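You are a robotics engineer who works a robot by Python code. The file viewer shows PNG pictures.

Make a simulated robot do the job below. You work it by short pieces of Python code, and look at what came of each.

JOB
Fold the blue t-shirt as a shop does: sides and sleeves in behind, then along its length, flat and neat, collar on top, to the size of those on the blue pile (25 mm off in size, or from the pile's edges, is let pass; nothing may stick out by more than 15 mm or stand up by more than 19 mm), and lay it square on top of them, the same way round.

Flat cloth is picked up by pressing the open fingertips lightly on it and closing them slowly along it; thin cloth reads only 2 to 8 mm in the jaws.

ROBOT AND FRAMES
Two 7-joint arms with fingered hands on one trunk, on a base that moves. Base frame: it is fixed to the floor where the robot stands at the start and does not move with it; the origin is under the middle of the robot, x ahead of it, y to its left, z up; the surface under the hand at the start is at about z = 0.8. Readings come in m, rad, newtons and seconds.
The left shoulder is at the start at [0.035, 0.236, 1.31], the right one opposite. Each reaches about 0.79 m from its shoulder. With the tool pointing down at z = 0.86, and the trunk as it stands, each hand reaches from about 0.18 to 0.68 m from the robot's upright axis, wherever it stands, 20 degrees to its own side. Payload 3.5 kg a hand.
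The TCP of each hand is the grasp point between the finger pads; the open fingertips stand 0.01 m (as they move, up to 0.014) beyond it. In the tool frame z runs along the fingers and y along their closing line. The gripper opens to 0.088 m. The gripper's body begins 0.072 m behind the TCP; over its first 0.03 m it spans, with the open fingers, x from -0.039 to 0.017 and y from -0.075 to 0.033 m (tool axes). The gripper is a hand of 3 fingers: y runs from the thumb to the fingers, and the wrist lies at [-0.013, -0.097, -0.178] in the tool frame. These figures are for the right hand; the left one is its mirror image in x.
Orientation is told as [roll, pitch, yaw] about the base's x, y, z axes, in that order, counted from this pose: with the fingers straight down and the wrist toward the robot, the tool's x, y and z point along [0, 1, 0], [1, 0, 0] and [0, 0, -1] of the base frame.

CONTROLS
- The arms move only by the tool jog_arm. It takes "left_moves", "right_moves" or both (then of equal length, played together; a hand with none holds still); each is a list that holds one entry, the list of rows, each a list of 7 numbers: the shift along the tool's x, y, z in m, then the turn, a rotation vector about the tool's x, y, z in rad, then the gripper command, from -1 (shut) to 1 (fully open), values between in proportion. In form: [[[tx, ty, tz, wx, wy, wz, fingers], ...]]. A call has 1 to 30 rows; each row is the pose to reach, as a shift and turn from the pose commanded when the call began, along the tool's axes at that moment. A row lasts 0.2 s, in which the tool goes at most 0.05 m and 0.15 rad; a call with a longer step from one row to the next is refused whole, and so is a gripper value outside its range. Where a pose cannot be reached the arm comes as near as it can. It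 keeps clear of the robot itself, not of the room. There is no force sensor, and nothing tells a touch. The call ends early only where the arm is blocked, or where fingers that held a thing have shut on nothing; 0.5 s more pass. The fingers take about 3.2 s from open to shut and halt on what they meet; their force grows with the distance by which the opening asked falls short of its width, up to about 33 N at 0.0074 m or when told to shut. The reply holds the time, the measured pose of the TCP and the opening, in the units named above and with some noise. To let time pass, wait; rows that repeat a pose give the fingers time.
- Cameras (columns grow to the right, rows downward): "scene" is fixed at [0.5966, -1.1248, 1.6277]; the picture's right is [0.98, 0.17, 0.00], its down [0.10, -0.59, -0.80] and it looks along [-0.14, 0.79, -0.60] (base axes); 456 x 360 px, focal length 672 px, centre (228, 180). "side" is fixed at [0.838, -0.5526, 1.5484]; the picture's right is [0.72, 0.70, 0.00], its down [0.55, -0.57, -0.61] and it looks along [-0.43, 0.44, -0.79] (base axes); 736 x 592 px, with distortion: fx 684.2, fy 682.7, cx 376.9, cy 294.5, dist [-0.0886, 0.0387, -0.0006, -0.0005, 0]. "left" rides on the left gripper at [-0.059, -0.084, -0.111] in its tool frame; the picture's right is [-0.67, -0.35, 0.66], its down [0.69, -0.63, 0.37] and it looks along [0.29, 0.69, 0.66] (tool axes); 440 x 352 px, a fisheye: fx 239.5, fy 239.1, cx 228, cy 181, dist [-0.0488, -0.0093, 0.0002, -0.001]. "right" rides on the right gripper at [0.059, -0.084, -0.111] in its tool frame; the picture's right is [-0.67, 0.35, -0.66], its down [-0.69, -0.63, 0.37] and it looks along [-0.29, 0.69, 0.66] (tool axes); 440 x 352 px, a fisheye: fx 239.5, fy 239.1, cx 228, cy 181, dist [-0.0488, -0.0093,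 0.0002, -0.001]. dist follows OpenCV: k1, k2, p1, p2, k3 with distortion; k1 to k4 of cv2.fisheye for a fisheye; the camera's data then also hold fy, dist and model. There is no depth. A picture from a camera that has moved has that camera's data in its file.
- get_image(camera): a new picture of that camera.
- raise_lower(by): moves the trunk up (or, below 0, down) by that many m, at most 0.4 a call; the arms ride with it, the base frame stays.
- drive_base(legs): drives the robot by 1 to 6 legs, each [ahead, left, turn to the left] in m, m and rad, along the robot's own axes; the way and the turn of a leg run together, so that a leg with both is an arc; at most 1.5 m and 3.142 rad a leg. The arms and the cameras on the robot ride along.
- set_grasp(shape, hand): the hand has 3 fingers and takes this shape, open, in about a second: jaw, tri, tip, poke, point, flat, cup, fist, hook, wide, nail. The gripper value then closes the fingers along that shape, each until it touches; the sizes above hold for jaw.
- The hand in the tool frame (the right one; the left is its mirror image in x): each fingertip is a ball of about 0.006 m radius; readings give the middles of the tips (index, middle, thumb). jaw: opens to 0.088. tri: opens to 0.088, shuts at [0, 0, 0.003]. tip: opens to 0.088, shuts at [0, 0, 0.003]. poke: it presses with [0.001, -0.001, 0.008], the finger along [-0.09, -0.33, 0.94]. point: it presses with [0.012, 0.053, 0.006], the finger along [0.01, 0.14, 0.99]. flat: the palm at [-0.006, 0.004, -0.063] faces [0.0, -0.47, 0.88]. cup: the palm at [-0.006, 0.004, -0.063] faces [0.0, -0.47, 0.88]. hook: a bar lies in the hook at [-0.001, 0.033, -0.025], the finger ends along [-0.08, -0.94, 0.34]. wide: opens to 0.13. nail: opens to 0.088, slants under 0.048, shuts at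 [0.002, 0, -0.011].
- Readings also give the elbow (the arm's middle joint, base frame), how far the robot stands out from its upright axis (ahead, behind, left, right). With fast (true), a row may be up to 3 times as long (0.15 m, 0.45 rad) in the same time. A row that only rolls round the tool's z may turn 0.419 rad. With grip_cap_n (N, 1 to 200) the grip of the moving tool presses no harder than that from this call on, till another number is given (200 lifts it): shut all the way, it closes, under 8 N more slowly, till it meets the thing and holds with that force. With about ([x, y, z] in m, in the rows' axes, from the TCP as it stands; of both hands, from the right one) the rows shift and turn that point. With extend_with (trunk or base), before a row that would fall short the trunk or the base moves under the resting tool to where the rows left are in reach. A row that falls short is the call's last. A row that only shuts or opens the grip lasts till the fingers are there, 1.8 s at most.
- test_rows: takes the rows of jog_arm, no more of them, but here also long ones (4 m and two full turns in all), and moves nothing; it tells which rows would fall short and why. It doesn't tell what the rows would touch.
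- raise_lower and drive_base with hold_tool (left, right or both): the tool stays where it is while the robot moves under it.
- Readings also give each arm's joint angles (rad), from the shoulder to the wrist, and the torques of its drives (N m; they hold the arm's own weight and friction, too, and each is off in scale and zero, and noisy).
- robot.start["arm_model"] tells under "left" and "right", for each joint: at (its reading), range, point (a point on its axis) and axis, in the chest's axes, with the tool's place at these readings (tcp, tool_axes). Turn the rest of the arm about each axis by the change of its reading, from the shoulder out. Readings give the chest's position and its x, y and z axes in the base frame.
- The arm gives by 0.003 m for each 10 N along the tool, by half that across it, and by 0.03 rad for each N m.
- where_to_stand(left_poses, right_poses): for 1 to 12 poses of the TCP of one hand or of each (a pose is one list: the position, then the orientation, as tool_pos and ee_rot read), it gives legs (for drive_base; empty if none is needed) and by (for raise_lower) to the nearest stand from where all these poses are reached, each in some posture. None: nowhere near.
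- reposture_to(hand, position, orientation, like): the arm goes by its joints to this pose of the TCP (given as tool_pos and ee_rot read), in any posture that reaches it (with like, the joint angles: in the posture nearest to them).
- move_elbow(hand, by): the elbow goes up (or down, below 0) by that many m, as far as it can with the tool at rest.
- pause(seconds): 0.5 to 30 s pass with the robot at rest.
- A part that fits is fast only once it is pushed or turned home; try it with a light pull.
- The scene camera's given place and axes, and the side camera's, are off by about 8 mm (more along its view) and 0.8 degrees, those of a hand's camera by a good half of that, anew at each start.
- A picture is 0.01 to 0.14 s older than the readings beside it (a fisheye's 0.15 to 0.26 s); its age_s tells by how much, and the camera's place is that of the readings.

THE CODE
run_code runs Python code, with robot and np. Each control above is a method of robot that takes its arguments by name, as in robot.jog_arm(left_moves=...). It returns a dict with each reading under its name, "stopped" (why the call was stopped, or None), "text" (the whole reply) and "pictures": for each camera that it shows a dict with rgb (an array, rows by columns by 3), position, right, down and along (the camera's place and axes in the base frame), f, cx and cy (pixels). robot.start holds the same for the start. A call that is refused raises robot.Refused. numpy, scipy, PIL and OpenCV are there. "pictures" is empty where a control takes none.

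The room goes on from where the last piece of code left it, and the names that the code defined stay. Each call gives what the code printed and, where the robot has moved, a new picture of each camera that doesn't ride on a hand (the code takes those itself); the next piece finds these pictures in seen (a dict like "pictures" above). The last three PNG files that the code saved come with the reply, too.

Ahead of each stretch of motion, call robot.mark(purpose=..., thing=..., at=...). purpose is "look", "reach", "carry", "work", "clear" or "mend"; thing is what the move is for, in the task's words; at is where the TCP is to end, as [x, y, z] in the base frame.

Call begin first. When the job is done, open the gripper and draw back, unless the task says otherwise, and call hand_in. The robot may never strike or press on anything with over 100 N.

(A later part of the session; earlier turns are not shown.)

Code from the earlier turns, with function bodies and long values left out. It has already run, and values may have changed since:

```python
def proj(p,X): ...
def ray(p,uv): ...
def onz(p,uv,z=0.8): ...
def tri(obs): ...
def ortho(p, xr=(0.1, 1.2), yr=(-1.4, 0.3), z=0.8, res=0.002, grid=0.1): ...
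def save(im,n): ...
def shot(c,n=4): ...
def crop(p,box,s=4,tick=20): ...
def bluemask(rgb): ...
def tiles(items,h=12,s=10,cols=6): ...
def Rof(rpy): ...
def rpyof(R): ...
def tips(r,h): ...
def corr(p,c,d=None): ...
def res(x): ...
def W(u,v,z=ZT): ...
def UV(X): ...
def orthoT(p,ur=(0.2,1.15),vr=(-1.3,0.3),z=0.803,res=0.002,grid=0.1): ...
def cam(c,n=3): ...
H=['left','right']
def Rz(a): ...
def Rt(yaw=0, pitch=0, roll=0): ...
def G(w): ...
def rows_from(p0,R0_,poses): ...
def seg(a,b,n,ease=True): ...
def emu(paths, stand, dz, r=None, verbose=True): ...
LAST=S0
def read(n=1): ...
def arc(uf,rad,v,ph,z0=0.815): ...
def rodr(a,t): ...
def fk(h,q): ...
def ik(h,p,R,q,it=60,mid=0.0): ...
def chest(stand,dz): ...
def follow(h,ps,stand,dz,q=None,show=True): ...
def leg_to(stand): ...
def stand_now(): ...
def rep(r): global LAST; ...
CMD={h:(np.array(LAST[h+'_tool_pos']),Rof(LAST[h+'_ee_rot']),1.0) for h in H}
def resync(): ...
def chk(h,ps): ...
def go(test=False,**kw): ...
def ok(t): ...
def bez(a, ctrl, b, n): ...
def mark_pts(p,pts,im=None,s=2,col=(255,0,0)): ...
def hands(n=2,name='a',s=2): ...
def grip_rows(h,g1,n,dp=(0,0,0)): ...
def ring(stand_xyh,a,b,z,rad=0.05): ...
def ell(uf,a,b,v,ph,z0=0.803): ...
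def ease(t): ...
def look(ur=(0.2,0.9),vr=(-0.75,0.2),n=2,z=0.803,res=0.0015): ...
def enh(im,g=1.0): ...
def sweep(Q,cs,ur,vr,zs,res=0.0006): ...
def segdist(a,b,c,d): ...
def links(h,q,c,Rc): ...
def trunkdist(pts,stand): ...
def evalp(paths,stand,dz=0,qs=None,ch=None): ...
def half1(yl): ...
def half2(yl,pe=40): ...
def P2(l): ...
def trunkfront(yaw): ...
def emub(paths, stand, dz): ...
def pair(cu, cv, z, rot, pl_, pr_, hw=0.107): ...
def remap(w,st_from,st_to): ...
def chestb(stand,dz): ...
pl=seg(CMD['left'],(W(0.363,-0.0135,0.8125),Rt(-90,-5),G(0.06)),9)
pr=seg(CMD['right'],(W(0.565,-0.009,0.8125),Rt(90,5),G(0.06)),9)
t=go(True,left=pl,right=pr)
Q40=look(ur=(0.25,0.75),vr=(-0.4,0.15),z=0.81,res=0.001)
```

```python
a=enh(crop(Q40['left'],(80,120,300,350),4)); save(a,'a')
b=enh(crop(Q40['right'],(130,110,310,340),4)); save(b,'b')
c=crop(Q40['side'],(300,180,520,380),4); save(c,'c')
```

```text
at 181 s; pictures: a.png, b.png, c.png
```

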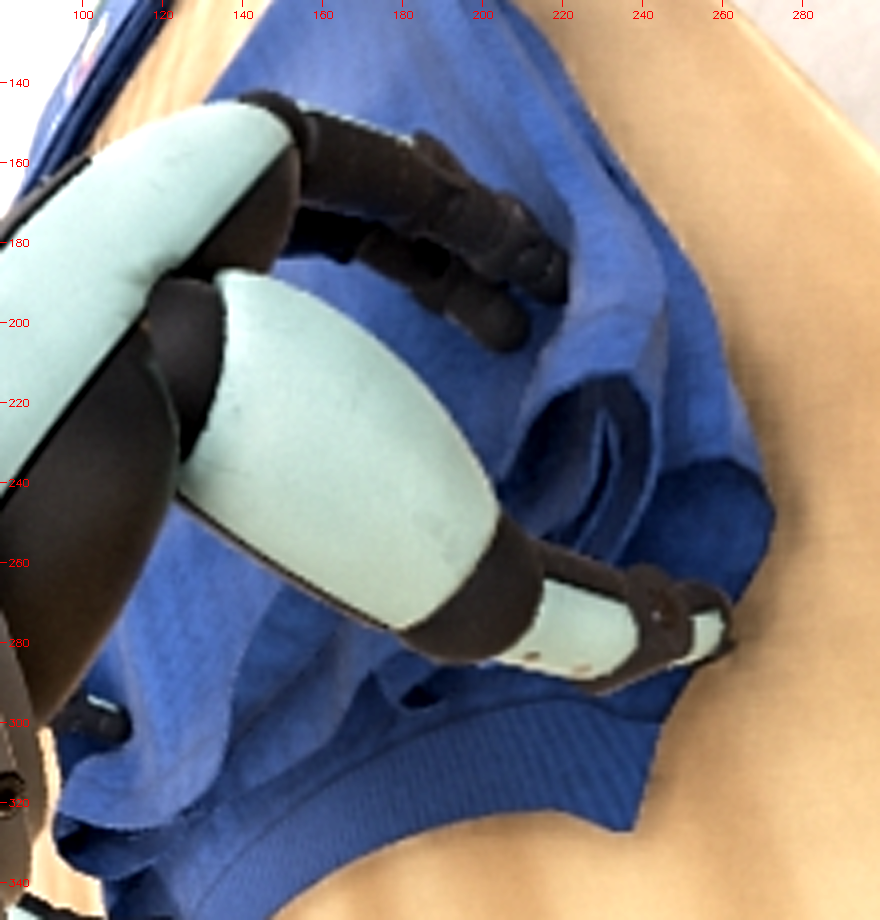

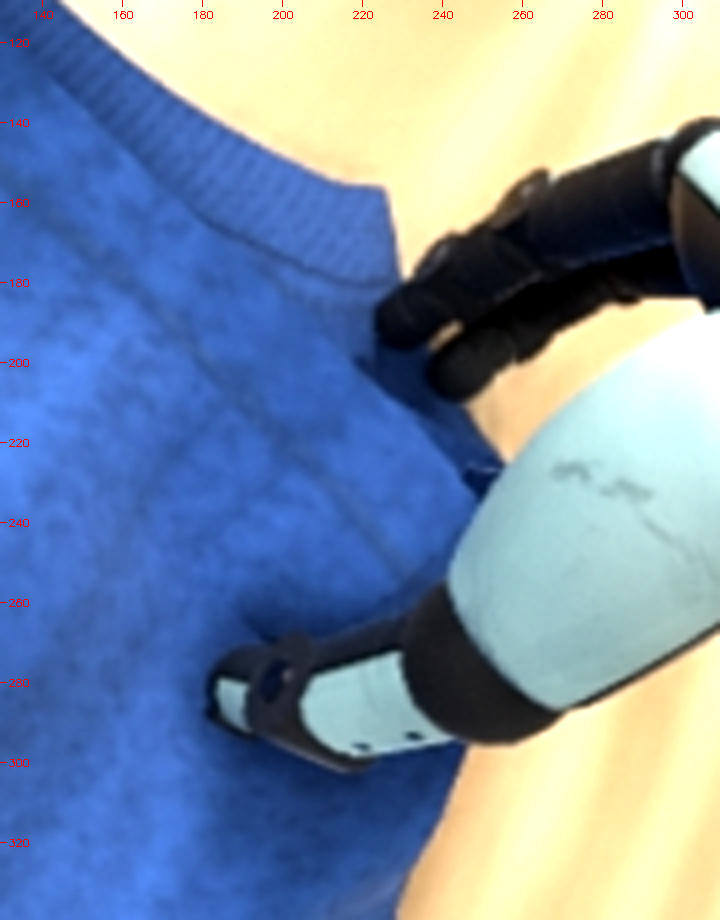

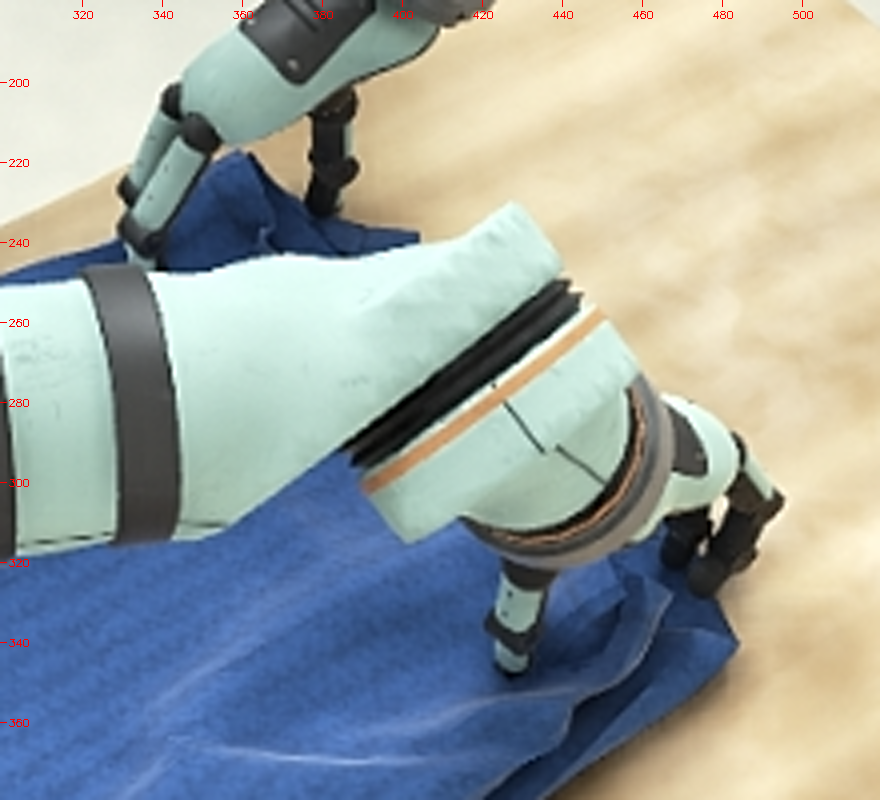

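```python
robot.mark(purpose="reach",thing="folded blue t-shirt, shoulder corners",at=[float(x) for x in CMD['right'][0]])
n=14; pl=[];pr=[]
for i in range(1,n+1):
    w=0.06*(1-i/n); s=max(w,0.018)/2+0.006; t=np.degrees(np.arcsin(0.00314/s))
    pl.append((CMD['left'][0],Rt(-90,-t),G(w))); pr.append((CMD['right'][0],Rt(90,t),G(w)))
pl.append(pl[-1]); pr.append(pr[-1])
r=go(left=pl,right=pr,grip_cap_n=20)
Q41=look(ur=(0.25,0.75),vr=(-0.4,0.15),z=0.81,res=0.001)
save(crop(Q41['side'],(150,150,550,510),2),'c')
```

```text
t 185.2 stopped None stand [ 1.9400e-02 -1.9880e-01  3.0857e+01] chest [-0.0179, -0.2012, 1.1944] out [0.61, 0.25, 0.38, 0.4]
  left uvz [ 0.3639 -0.0128  0.8149] rpy [  0.2 -12.4 -90. ] w 0.0113 q [ 0.95  0.48 -1.09  1.35  2.22 -1.34 -1.01] elb [0.11 0.22 1.03]
  right uvz [ 0.5648 -0.0072  0.8148] rpy [ 0.  12.2 90. ] w 0.0104 q [ 1.03  0.52 -0.92  1.09  1.57 -1.25 -0.09] elb [ 0.45 -0.32  1.06]
   left meas-cmd mm [0.9 0.7 2.4] rot 0.006 tips [[0.356, -0.0235, 0.8144], [0.3729, -0.0262, 0.8149], [0.3636, -0.0078, 0.8138]]
   right meas-cmd mm [-0.2  1.8  2.3] rot 0.002 tips [[0.5602, 0.0027, 0.81], [0.5745, 0.0041, 0.8093], [0.5639, -0.013, 0.8147]]
at 185 s; pictures: scene, side, a.png, b.png, c.png
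```

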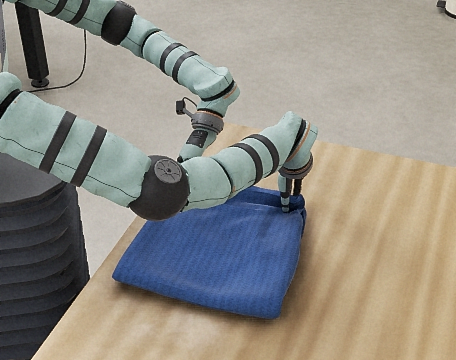

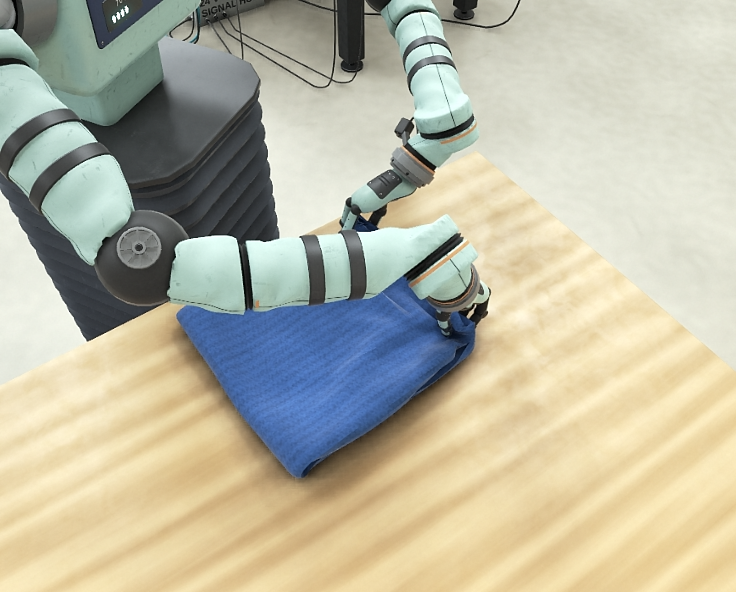

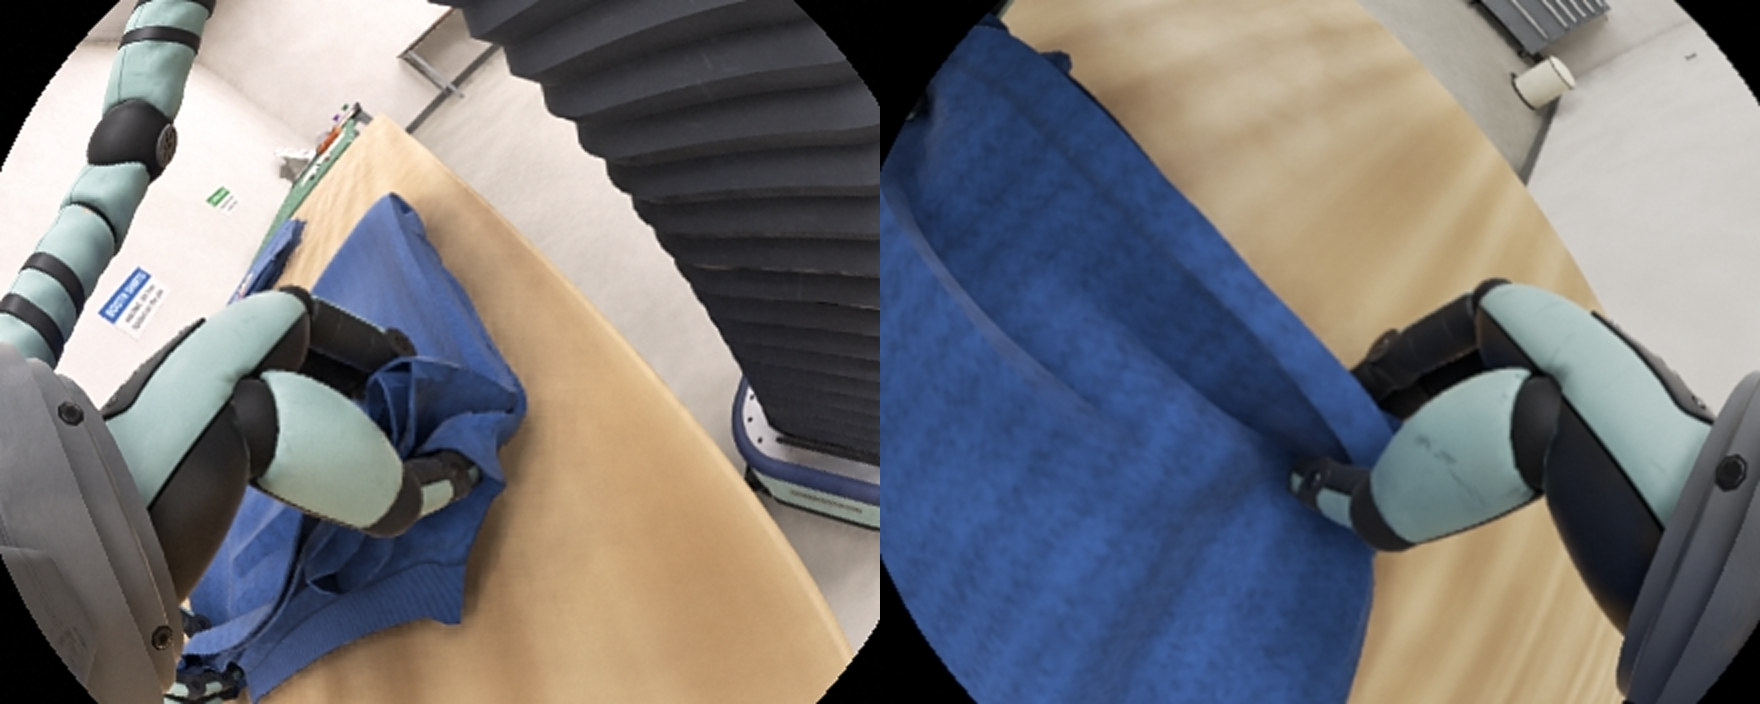

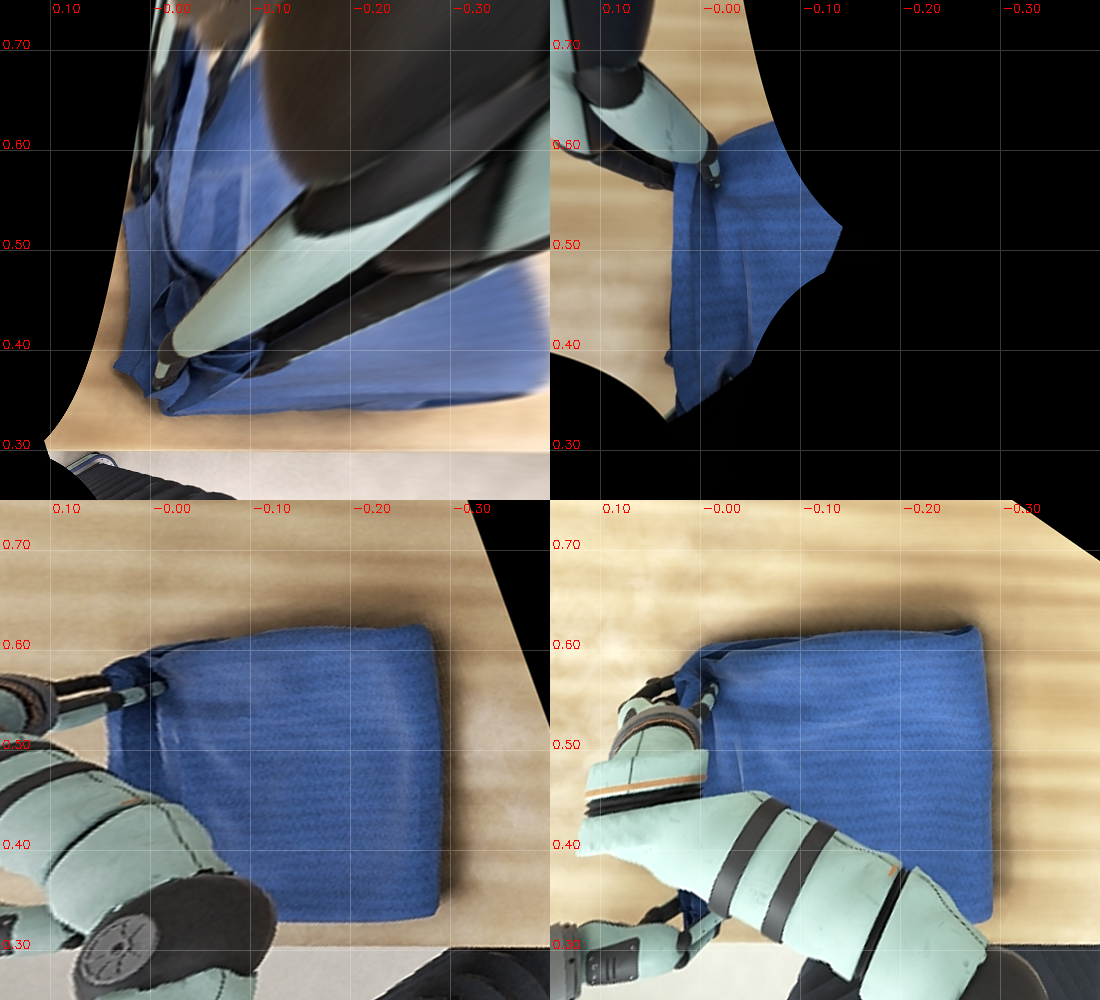

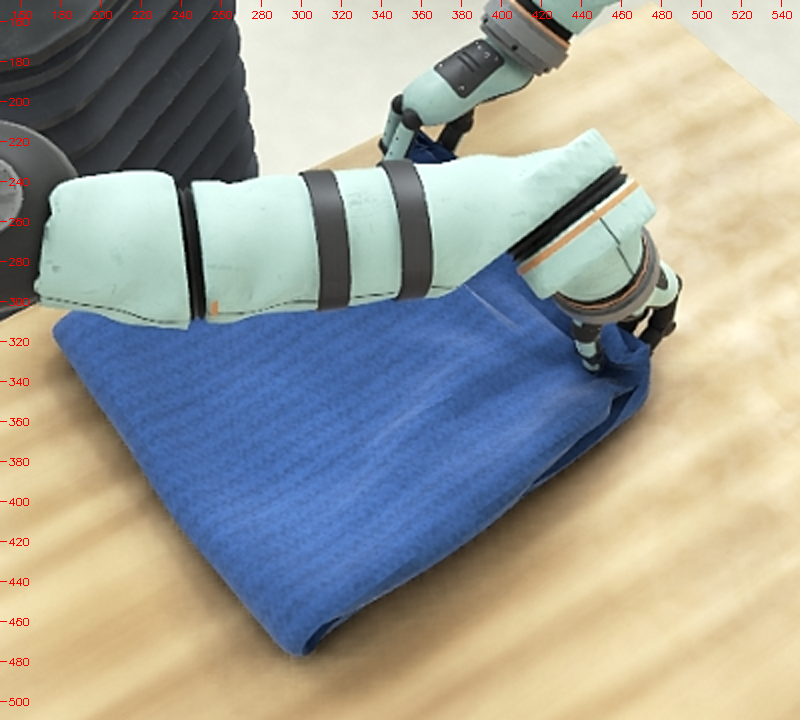

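```python
Q41=hands(4)
a=enh(crop(Q41['left'],(80,130,300,352),4)); save(a,'a')
b=enh(crop(Q41['right'],(130,110,310,340),4)); save(b,'b')
S=cam('side',4); Sc=cam('scene',4)
c=np.hstack([crop(S,(410,280,510,380),7),crop(Sc,(240,160,340,260),7)]); save(c,'c')
```

```text
at 185 s; pictures: a.png, b.png, c.png
```

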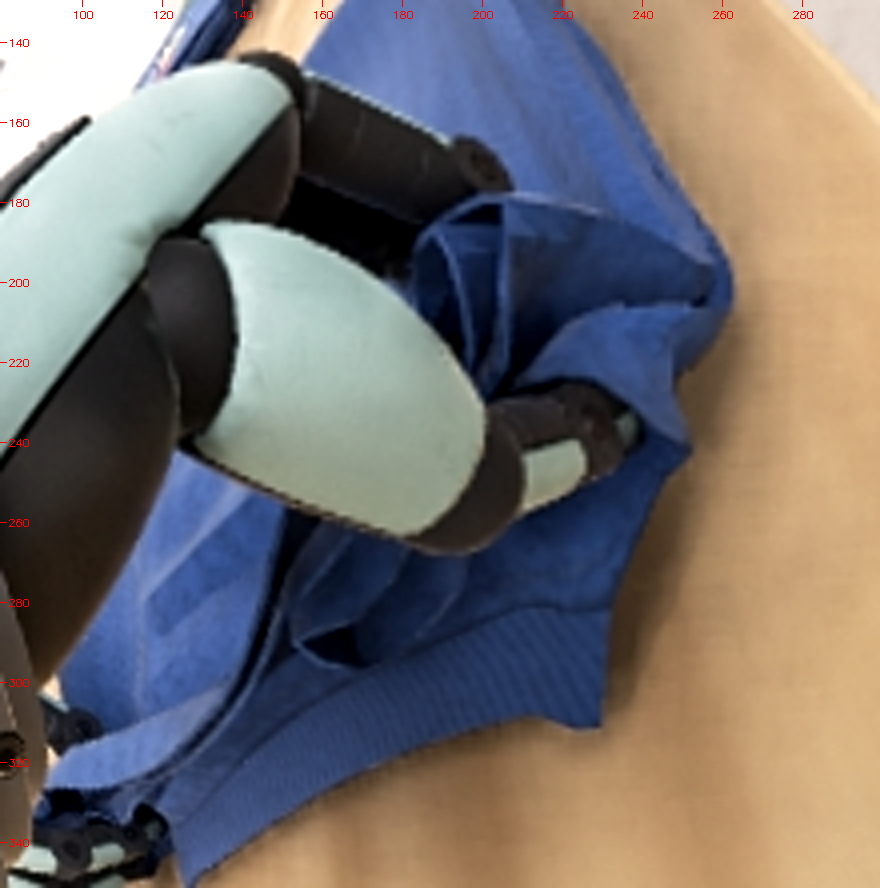

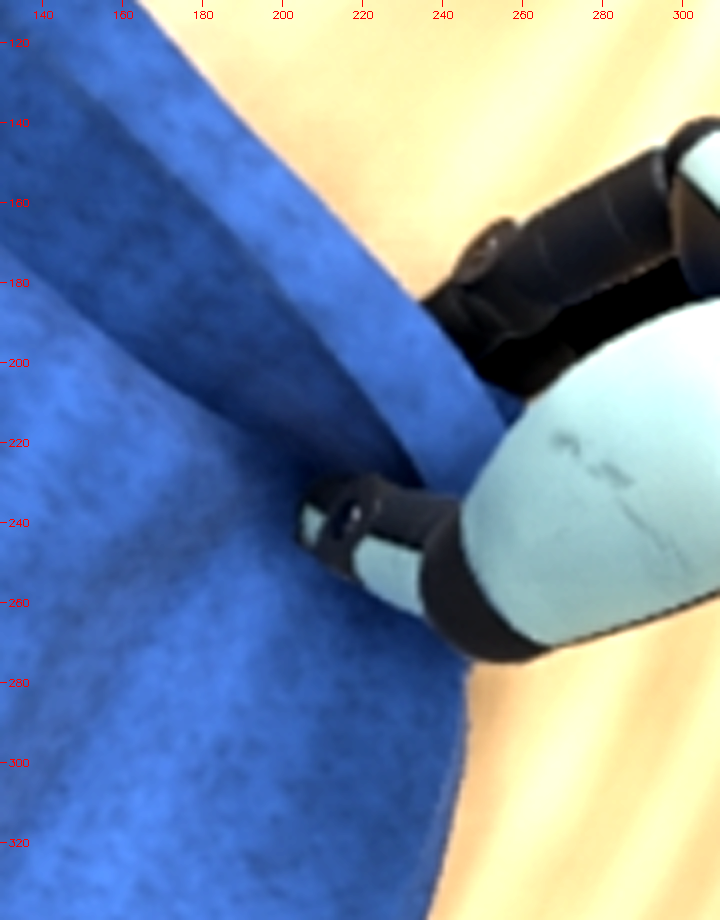

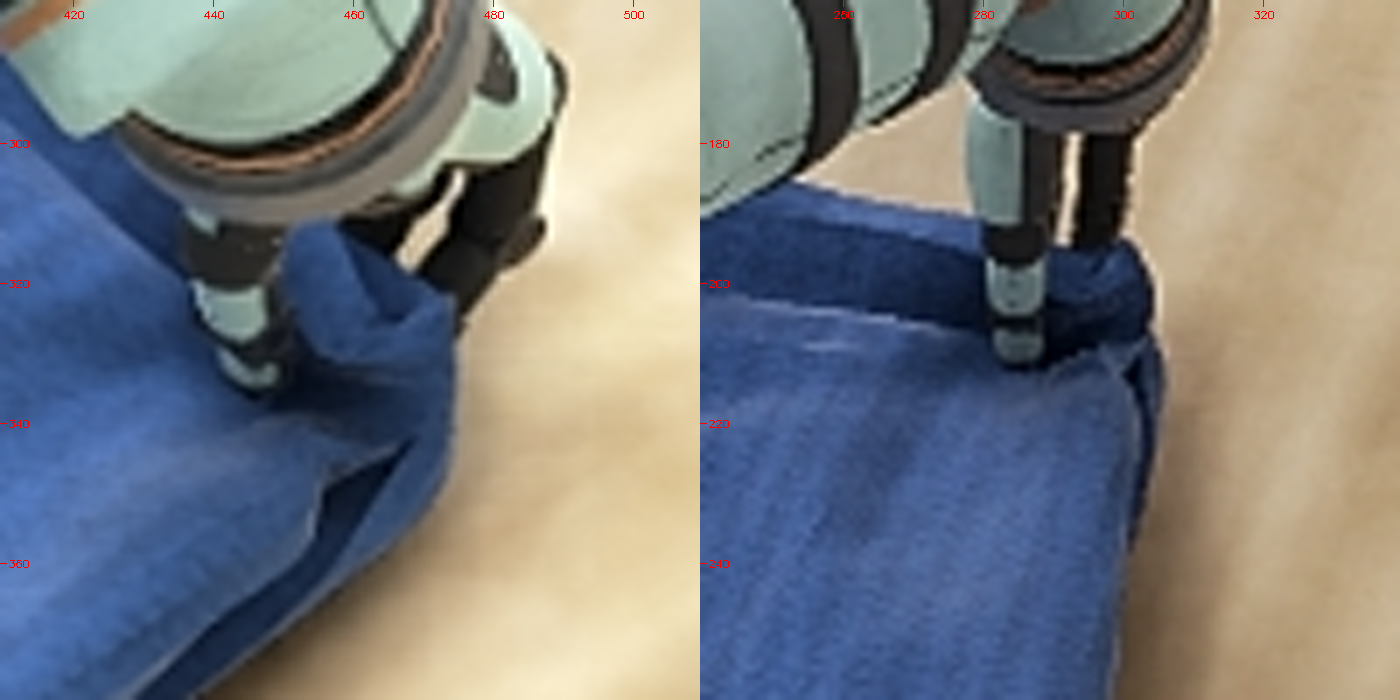

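```python
def PW(cu,cv,z,rot,pl_,pr_,hw=0.101,g=-1):
    a,b=pair(cu,cv,z,rot,pl_,pr_,hw)
    return {'left':(W(*a[:3]),Rt(a[3],a[4]),g),'right':(W(*b[:3]),Rt(b[3],b[4]),g)}
w1=PW(0.464,-0.055,0.90,1.3,-5,5)
robot.mark(purpose="carry",thing="folded blue t-shirt",at=[float(x) for x in W(0.65,-0.917,0.875)])
pa={h:bez(CMD[h],[CMD[h][0]+np.array([0,0,0.035])],w1[h],8) for h in H}
t=go(True,**pa)
if ok(t):
    r=go(**pa)
    Q42=hands(3)
    S=cam('side',2); Sc=cam('scene',2)
    save(np.hstack([crop(S,(150,130,550,490),2),crop(Sc,(90,90,330,330),3)]),'c')
```

```text
{'left': (np.float64(0.0154), 0.019), 'right': (np.float64(0.0154), 0.019)} every row is in reach
t 187.3 stopped None stand [ 1.9400e-02 -1.9880e-01  3.0857e+01] chest [-0.0168, -0.2016, 1.1942] out [0.58, 0.25, 0.37, 0.48]
  left uvz [ 0.3635 -0.0565  0.8998] rpy [ -0.1  -5.1 -88.9] w 0.0099 q [ 1.17  0.52 -1.18  1.63  2.11 -1.26 -0.6 ] elb [0.14 0.23 1.09]
  right uvz [ 0.5655 -0.0516  0.9005] rpy [-0.1  4.8 91.1] w 0.0104 q [ 0.97  0.79 -0.82  1.48  1.7  -1.3   0.  ] elb [ 0.47 -0.4   1.08]
   left meas-cmd mm [ 0.4  0.8 -0.2] rot 0.004 tips [[0.3579, -0.0675, 0.8978], [0.3727, -0.0696, 0.8981], [0.3637, -0.0521, 0.8983]]
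   right meas-cmd mm [0.5 1.2 0.5] rot 0.005 tips [[0.5607, -0.0412, 0.897], [0.575, -0.0395, 0.8965], [0.5647, -0.0573, 0.8997]]
at 187 s; pictures: scene, side, a.png, c.png
```

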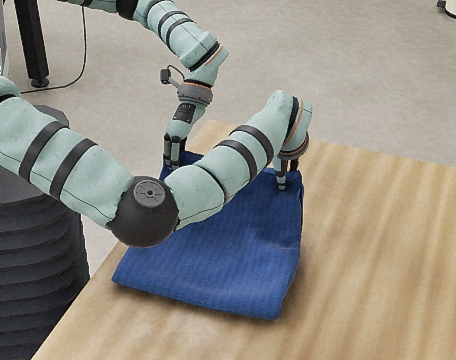

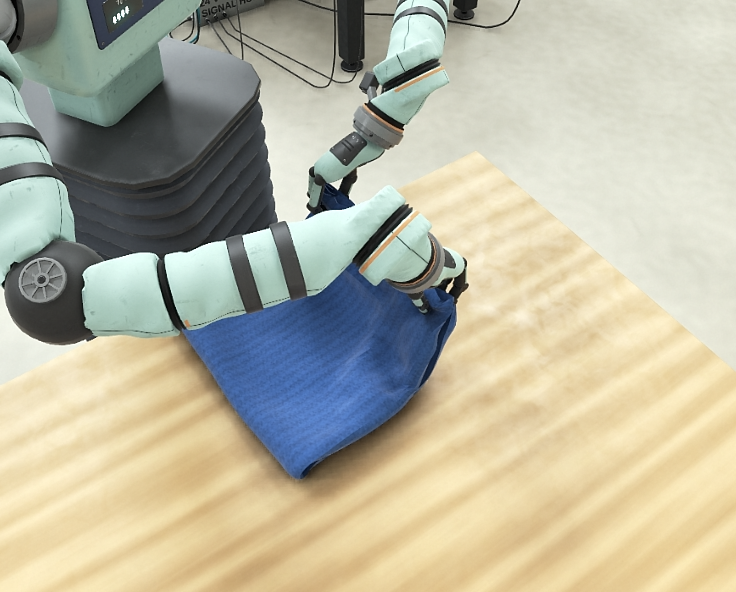

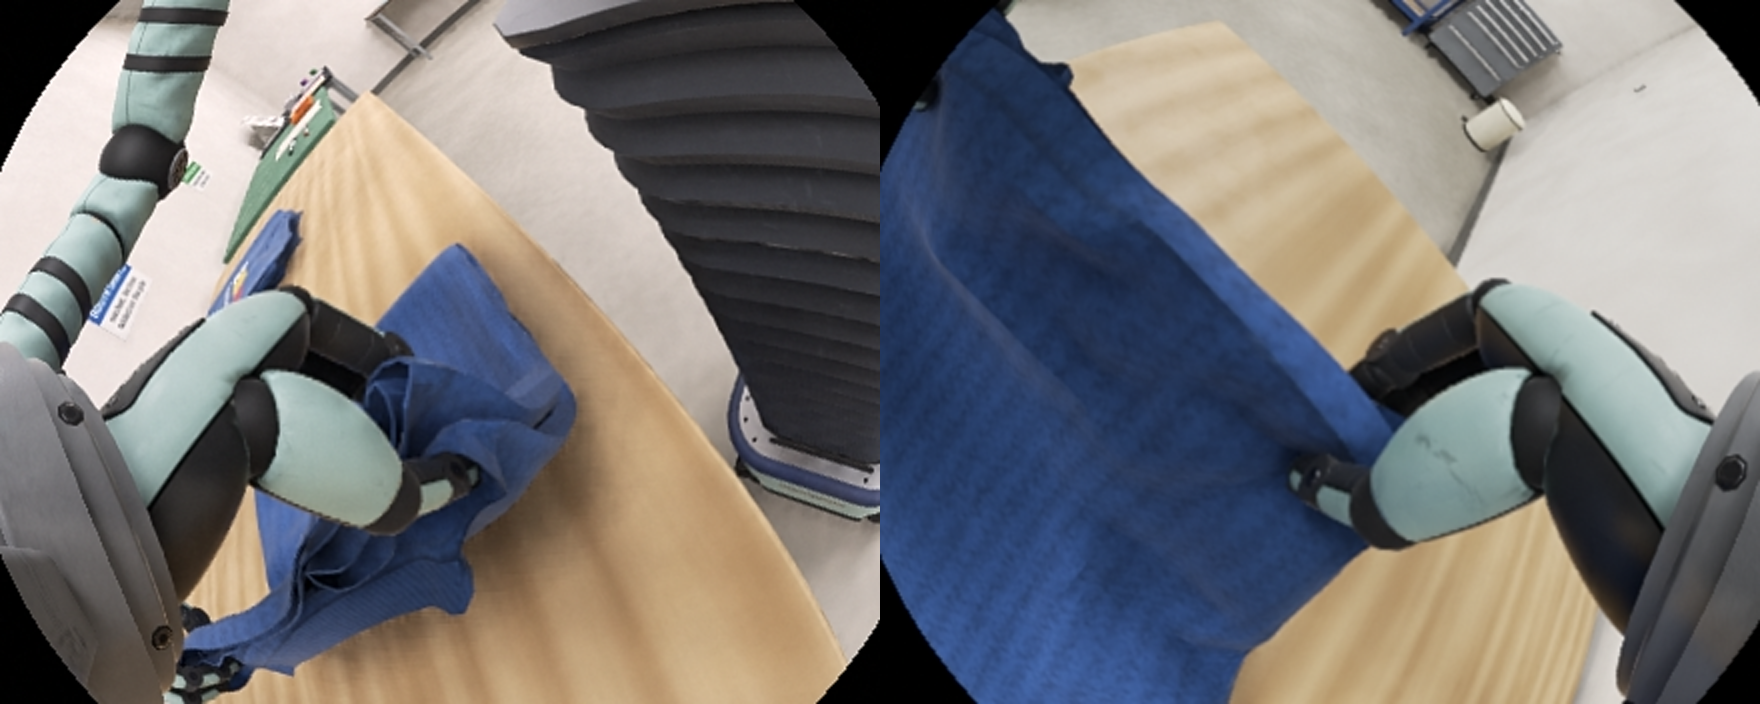

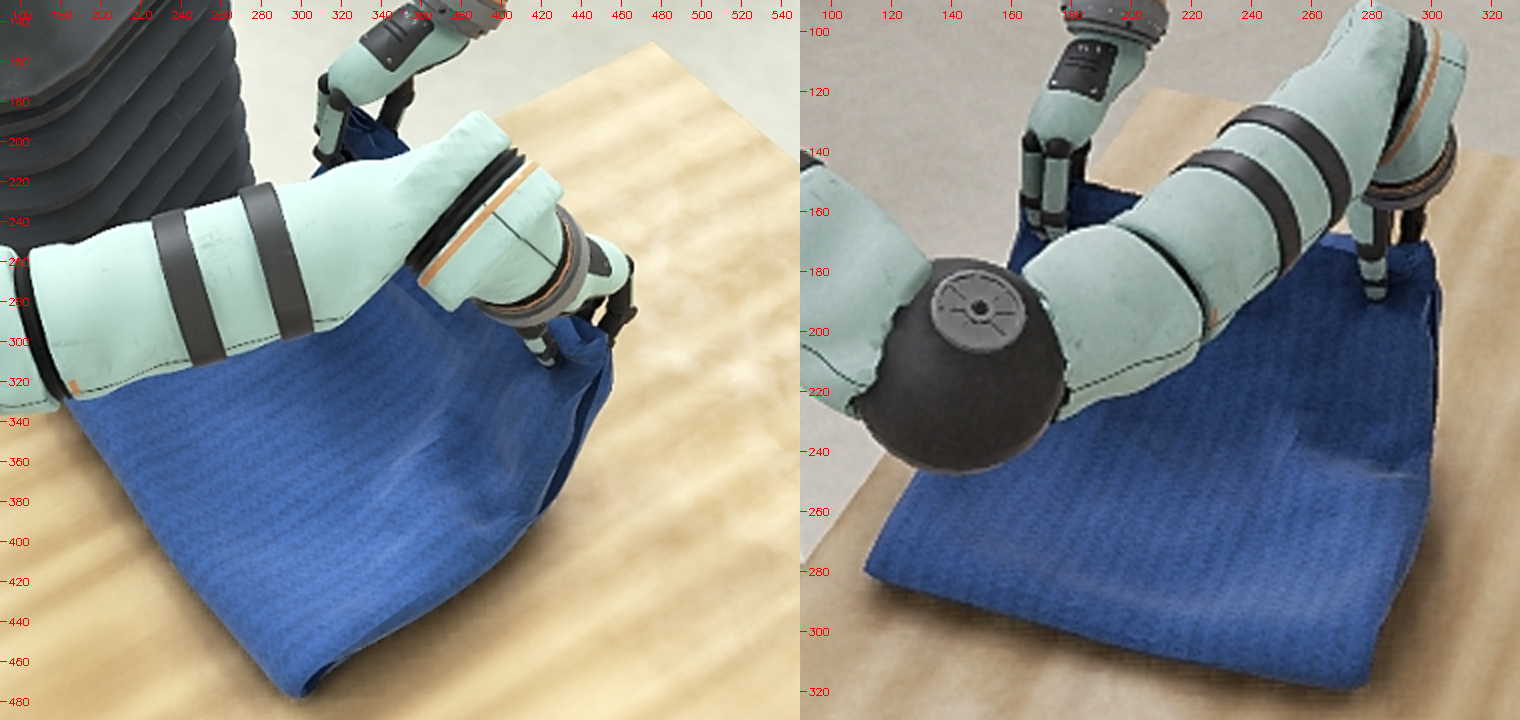

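```python
a=enh(crop(Q42['left'],(70,160,310,352),5)); save(a,'a')
st=stand_now()
stP=(0.085,-0.816,0.0)
def rel(w,stf): return {h:remap(w[h],stf,st) for h in H}
w2=PW(0.464,-0.13,1.0,1.3,0,0)
w3=PW(0.464,-0.19,1.12,0,8,-4)
for cu,z,pl_,pr_ in [(0.62,1.17,60,-25),(0.66,1.17,65,-25),(0.60,1.19,55,-20)]:
    w5=rel(PW(cu,-0.816,z,-90,pl_,pr_),stP)
    print({h:UV(w5[h][0]).round(3) for h in H})
    w4={h:seg(w3[h],w5[h],2,False)[0] for h in H}
    paths={h:[w2[h],w3[h],w4[h],w5[h]] for h in H}
    go(True,**paths)
    dense={h:seg(CMD[h],w2[h],3,False)+seg(w2[h],w3[h],3,False)+seg(w3[h],w5[h],10,False) for h in H}
    o=evalp(dense,st,ch=(np.array(LAST['chest position']),np.array(LAST['chest axes']).T)); print({h:o[0][h].round(2) for h in H},o[1:])
print({h:[j['range'] for j in robot.start['arm_model'][h]['joints']] if 'joints' in robot.start['arm_model'][h] else robot.start['arm_model'][h].keys() for h in H})
```

```text
{'left': array([0.427, 0.162, 1.17 ]), 'right': array([ 0.53 , -0.011,  1.17 ])}
{'left': (np.float64(0.1807), 0.673), 'right': (np.float64(0.1352), 0.545)} every row is in reach
{'left': array([ 1.64,  0.82, -0.98,  1.76,  2.12, -2.17, -1.14]), 'right': array([ 1.48,  0.92, -0.95,  2.08,  1.29, -1.95,  1.97])} (0, 0, np.float64(0.153), np.float64(0.143), np.float64(0.37))
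{'left': array([0.461, 0.183, 1.17 ]), 'right': array([0.565, 0.009, 1.17 ])}
{'left': (np.float64(0.1944), 0.701), 'right': (np.float64(0.1352), 0.545)} every row is in reach
{'left': array([ 1.61,  0.78, -0.96,  1.66,  1.94, -2.1 , -1.28]), 'right': array([ 1.46,  0.87, -0.93,  1.92,  1.19, -1.83,  1.81])} (0, 0, np.float64(0.148), np.float64(0.143), np.float64(0.48))
{'left': array([0.41 , 0.152, 1.19 ]), 'right': array([ 0.513, -0.021,  1.19 ])}
{'left': (np.float64(0.1761), 0.647), 'right': (np.float64(0.1352), 0.533)} every row is in reach
{'left': array([ 1.71,  0.83, -0.97,  1.73,  2.32, -2.26, -1.08]), 'right': array([ 1.62,  0.98, -1.  ,  2.08,  1.5 , -1.96,  2.01])} (0, 0, np.float64(0.153), np.float64(0.143), np.float64(0.38))
{'left': dict_keys(['at', 'range', 'point', 'axis', 'slides', 'tcp', 'tool_axes']), 'right': dict_keys(['at', 'range', 'point', 'axis', 'slides', 'tcp', 'tool_axes'])}
at 187 s; pictures: scene, side, a.png
```

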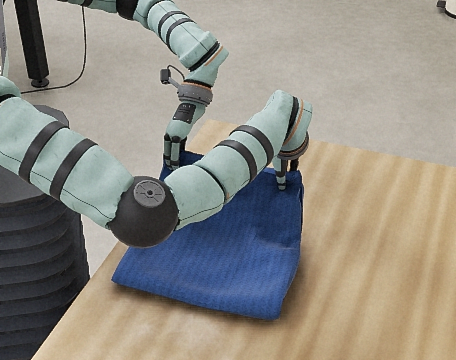

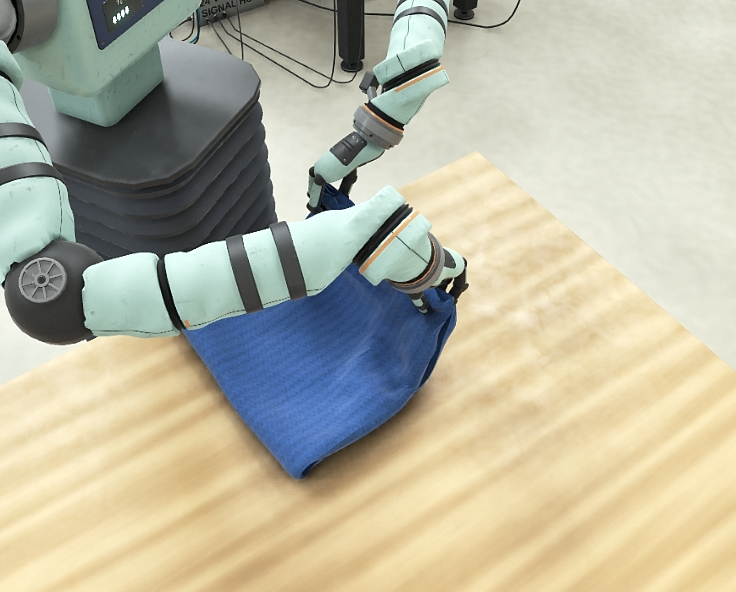

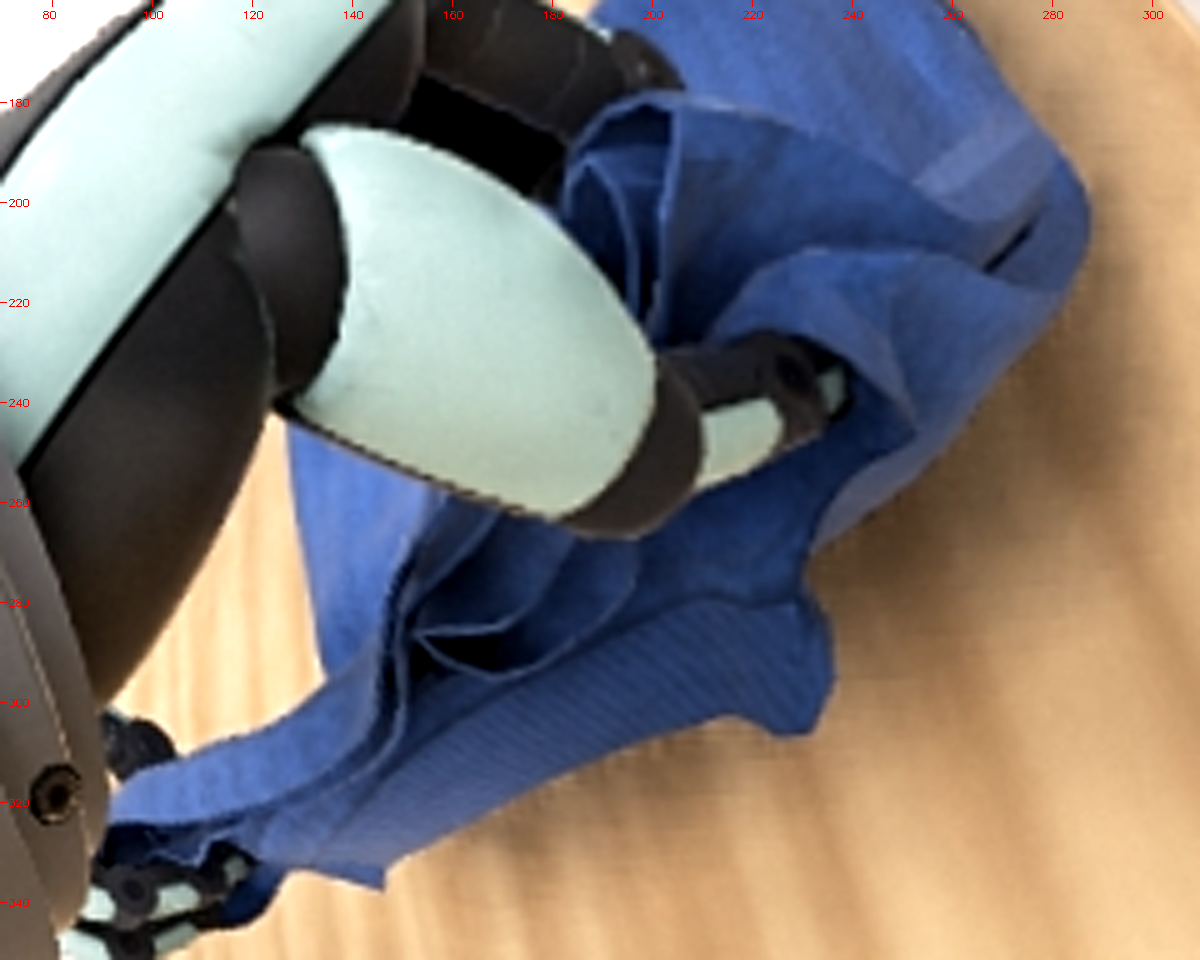

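```python
from scipy.interpolate import PchipInterpolator
def pairpath(keys,n,hw=0.101,g=-1,e=True):
    # keys: (cu,cv,z,rot,pl,pr[,hw]); smooth, spaced by the slower of shift and turn
    K=np.array([list(k)+([hw] if len(k)==6 else []) for k in keys],float); d=np.diff(K,axis=0)
    L=np.maximum(np.linalg.norm(d[:,:3],axis=1)+np.abs(np.radians(d[:,3]))*hw*0.5, 0.3*np.radians(np.hypot(d[:,3],np.abs(d[:,4:6]).max(1))))
    s=np.r_[0,np.cumsum(L)]; f=PchipInterpolator(s/s[-1],K); out={h:[] for h in H}
    for i in range(1,n+1):
        t=i/n
        if e: t=min(1,0.5*t+0.5*(3*t*t-2*t**3))
        k=f(t); w=PW(*k[:6],hw=k[6],g=g)
        for h in H: out[h].append(w[h])
    return out
hd=st[2]; cE=np.array(st[:2])+0.535*np.array([np.cos(np.radians(hd)),np.sin(np.radians(hd))])
keys=[(0.464,-0.055,0.90,1.3,-5,5),(0.464,-0.095,1.0,1.3,0,0),(0.466,-0.10,1.10,0,7,-3),(0.474,-0.04,1.165,-24,30,-13),(cE[0],cE[1],1.175,-90+hd,60,-25)]
pa=pairpath(keys,30)
t=go(True,**pa)
o=evalp(pa,st,ch=(np.array(LAST['chest position']),np.array(LAST['chest axes']).T)); print({h:o[0][h].round(2) for h in H},o[1:])
print(robot.start['arm_model']['left']['range'])
if ok(t):
    r=go(**pa)
    Q43=hands(2)
    S=cam('side',2); Sc=cam('scene',2)
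    save(S['rgb'],'c')
```

```text
{'left': (np.float64(0.0259), 0.104), 'right': (np.float64(0.0259), 0.085)} every row is in reach
{'left': array([ 1.61,  0.8 , -0.91,  1.75,  2.15, -2.25, -1.11]), 'right': array([ 1.5 ,  0.93, -0.96,  2.08,  1.3 , -1.94,  1.97])} (0, 0, np.float64(0.153), np.float64(0.174), np.float64(0.42))
[[-1.15192, 2.96706], [-0.40143, 2.56563], [-2.56563, 2.56563], [0.03491, 2.51327], [-2.86234, 2.86234], [-2.86234, 2.86234], [-3.00197, 3.00197]]
t 194.2 stopped None stand [ 1.9400e-02 -1.9880e-01  3.0857e+01] chest [-0.0169, -0.2006, 1.1942] out [0.57, 0.25, 0.42, 0.45]
  left uvz [0.4261 0.1641 1.1747] rpy [   0.2   60.  -149.1] w 0.0067 q [ 1.62  0.82 -0.92  1.77  2.15 -2.24 -1.11] elb [0.13 0.27 1.25]
  right uvz [ 0.531  -0.0096  1.1758] rpy [  0.2 -25.1  30.9] w 0.0099 q [ 1.52  0.93 -0.97  2.08  1.31 -1.94  1.98] elb [ 0.49 -0.37  1.23]
   left meas-cmd mm [-0.8  1.9 -0.3] rot 0.003 tips [[0.4213, 0.1684, 1.1651], [0.4278, 0.1552, 1.1652], [0.4301, 0.1687, 1.1798]]
   right meas-cmd mm [0.5 1.5 0.8] rot 0.004 tips [[0.5363, 0.0013, 1.1772], [0.5467, -0.0108, 1.1773], [0.5282, -0.0132, 1.1736]]
at 195 s; pictures: scene, side, a.png, c.png
```

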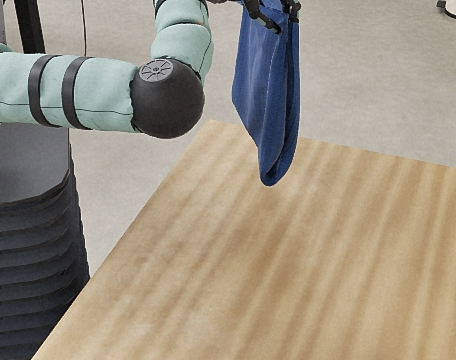

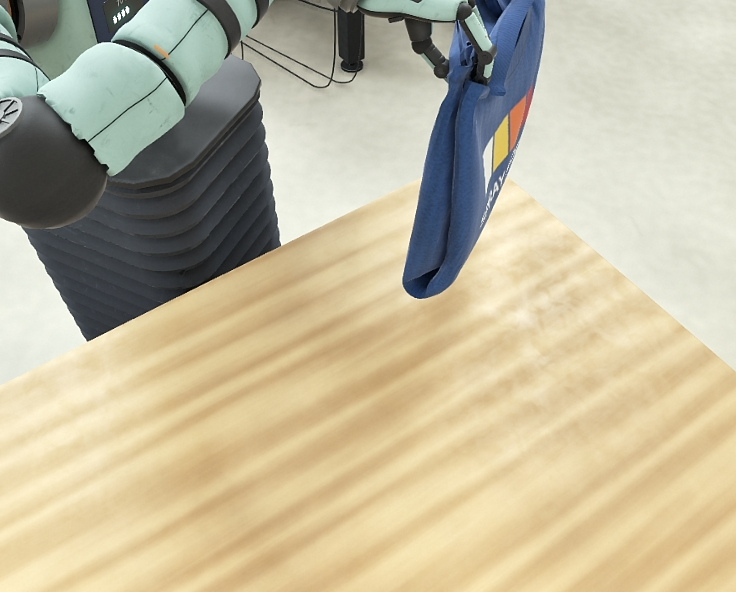

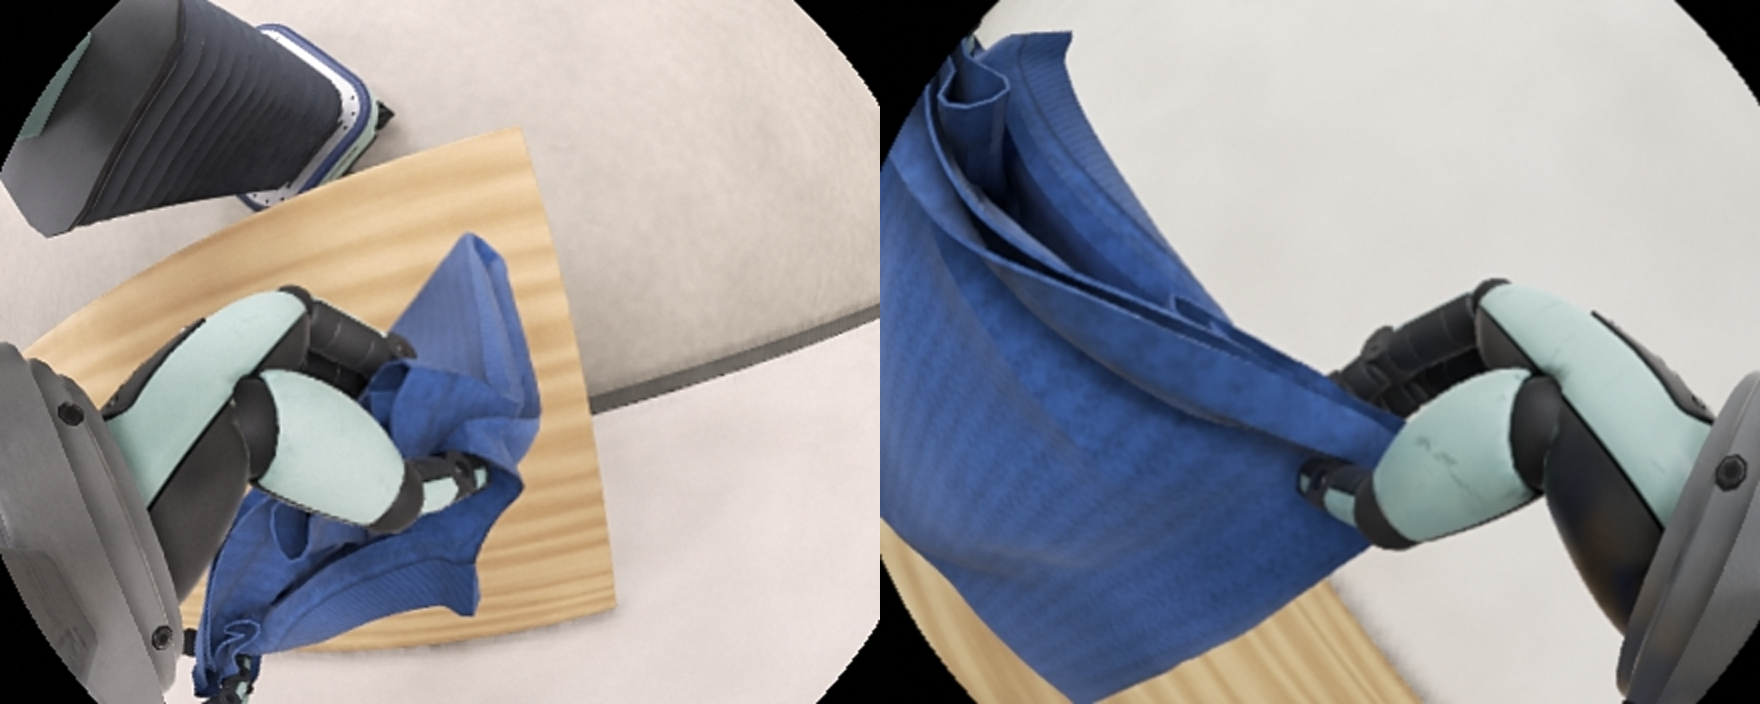

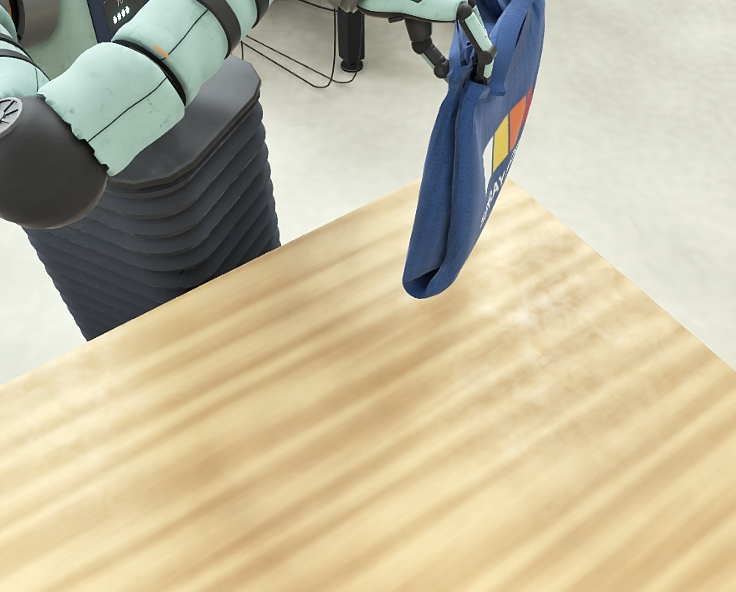

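```python
S=cam('side',3); Sc=cam('scene',3); Q43=hands(3)
save(np.hstack([crop(S,(380,0,560,320),3),crop(Sc,(210,0,330,192),5)]),'c')
print(tri([(Sc,(269,184)),(S,(421,296))]))
```

```text
(array([ 0.52155876, -0.14082976,  0.88671453]), [array([0.6, 0.7]), array([-0.4, -1.3])])
at 195 s; pictures: a.png, c.png
```

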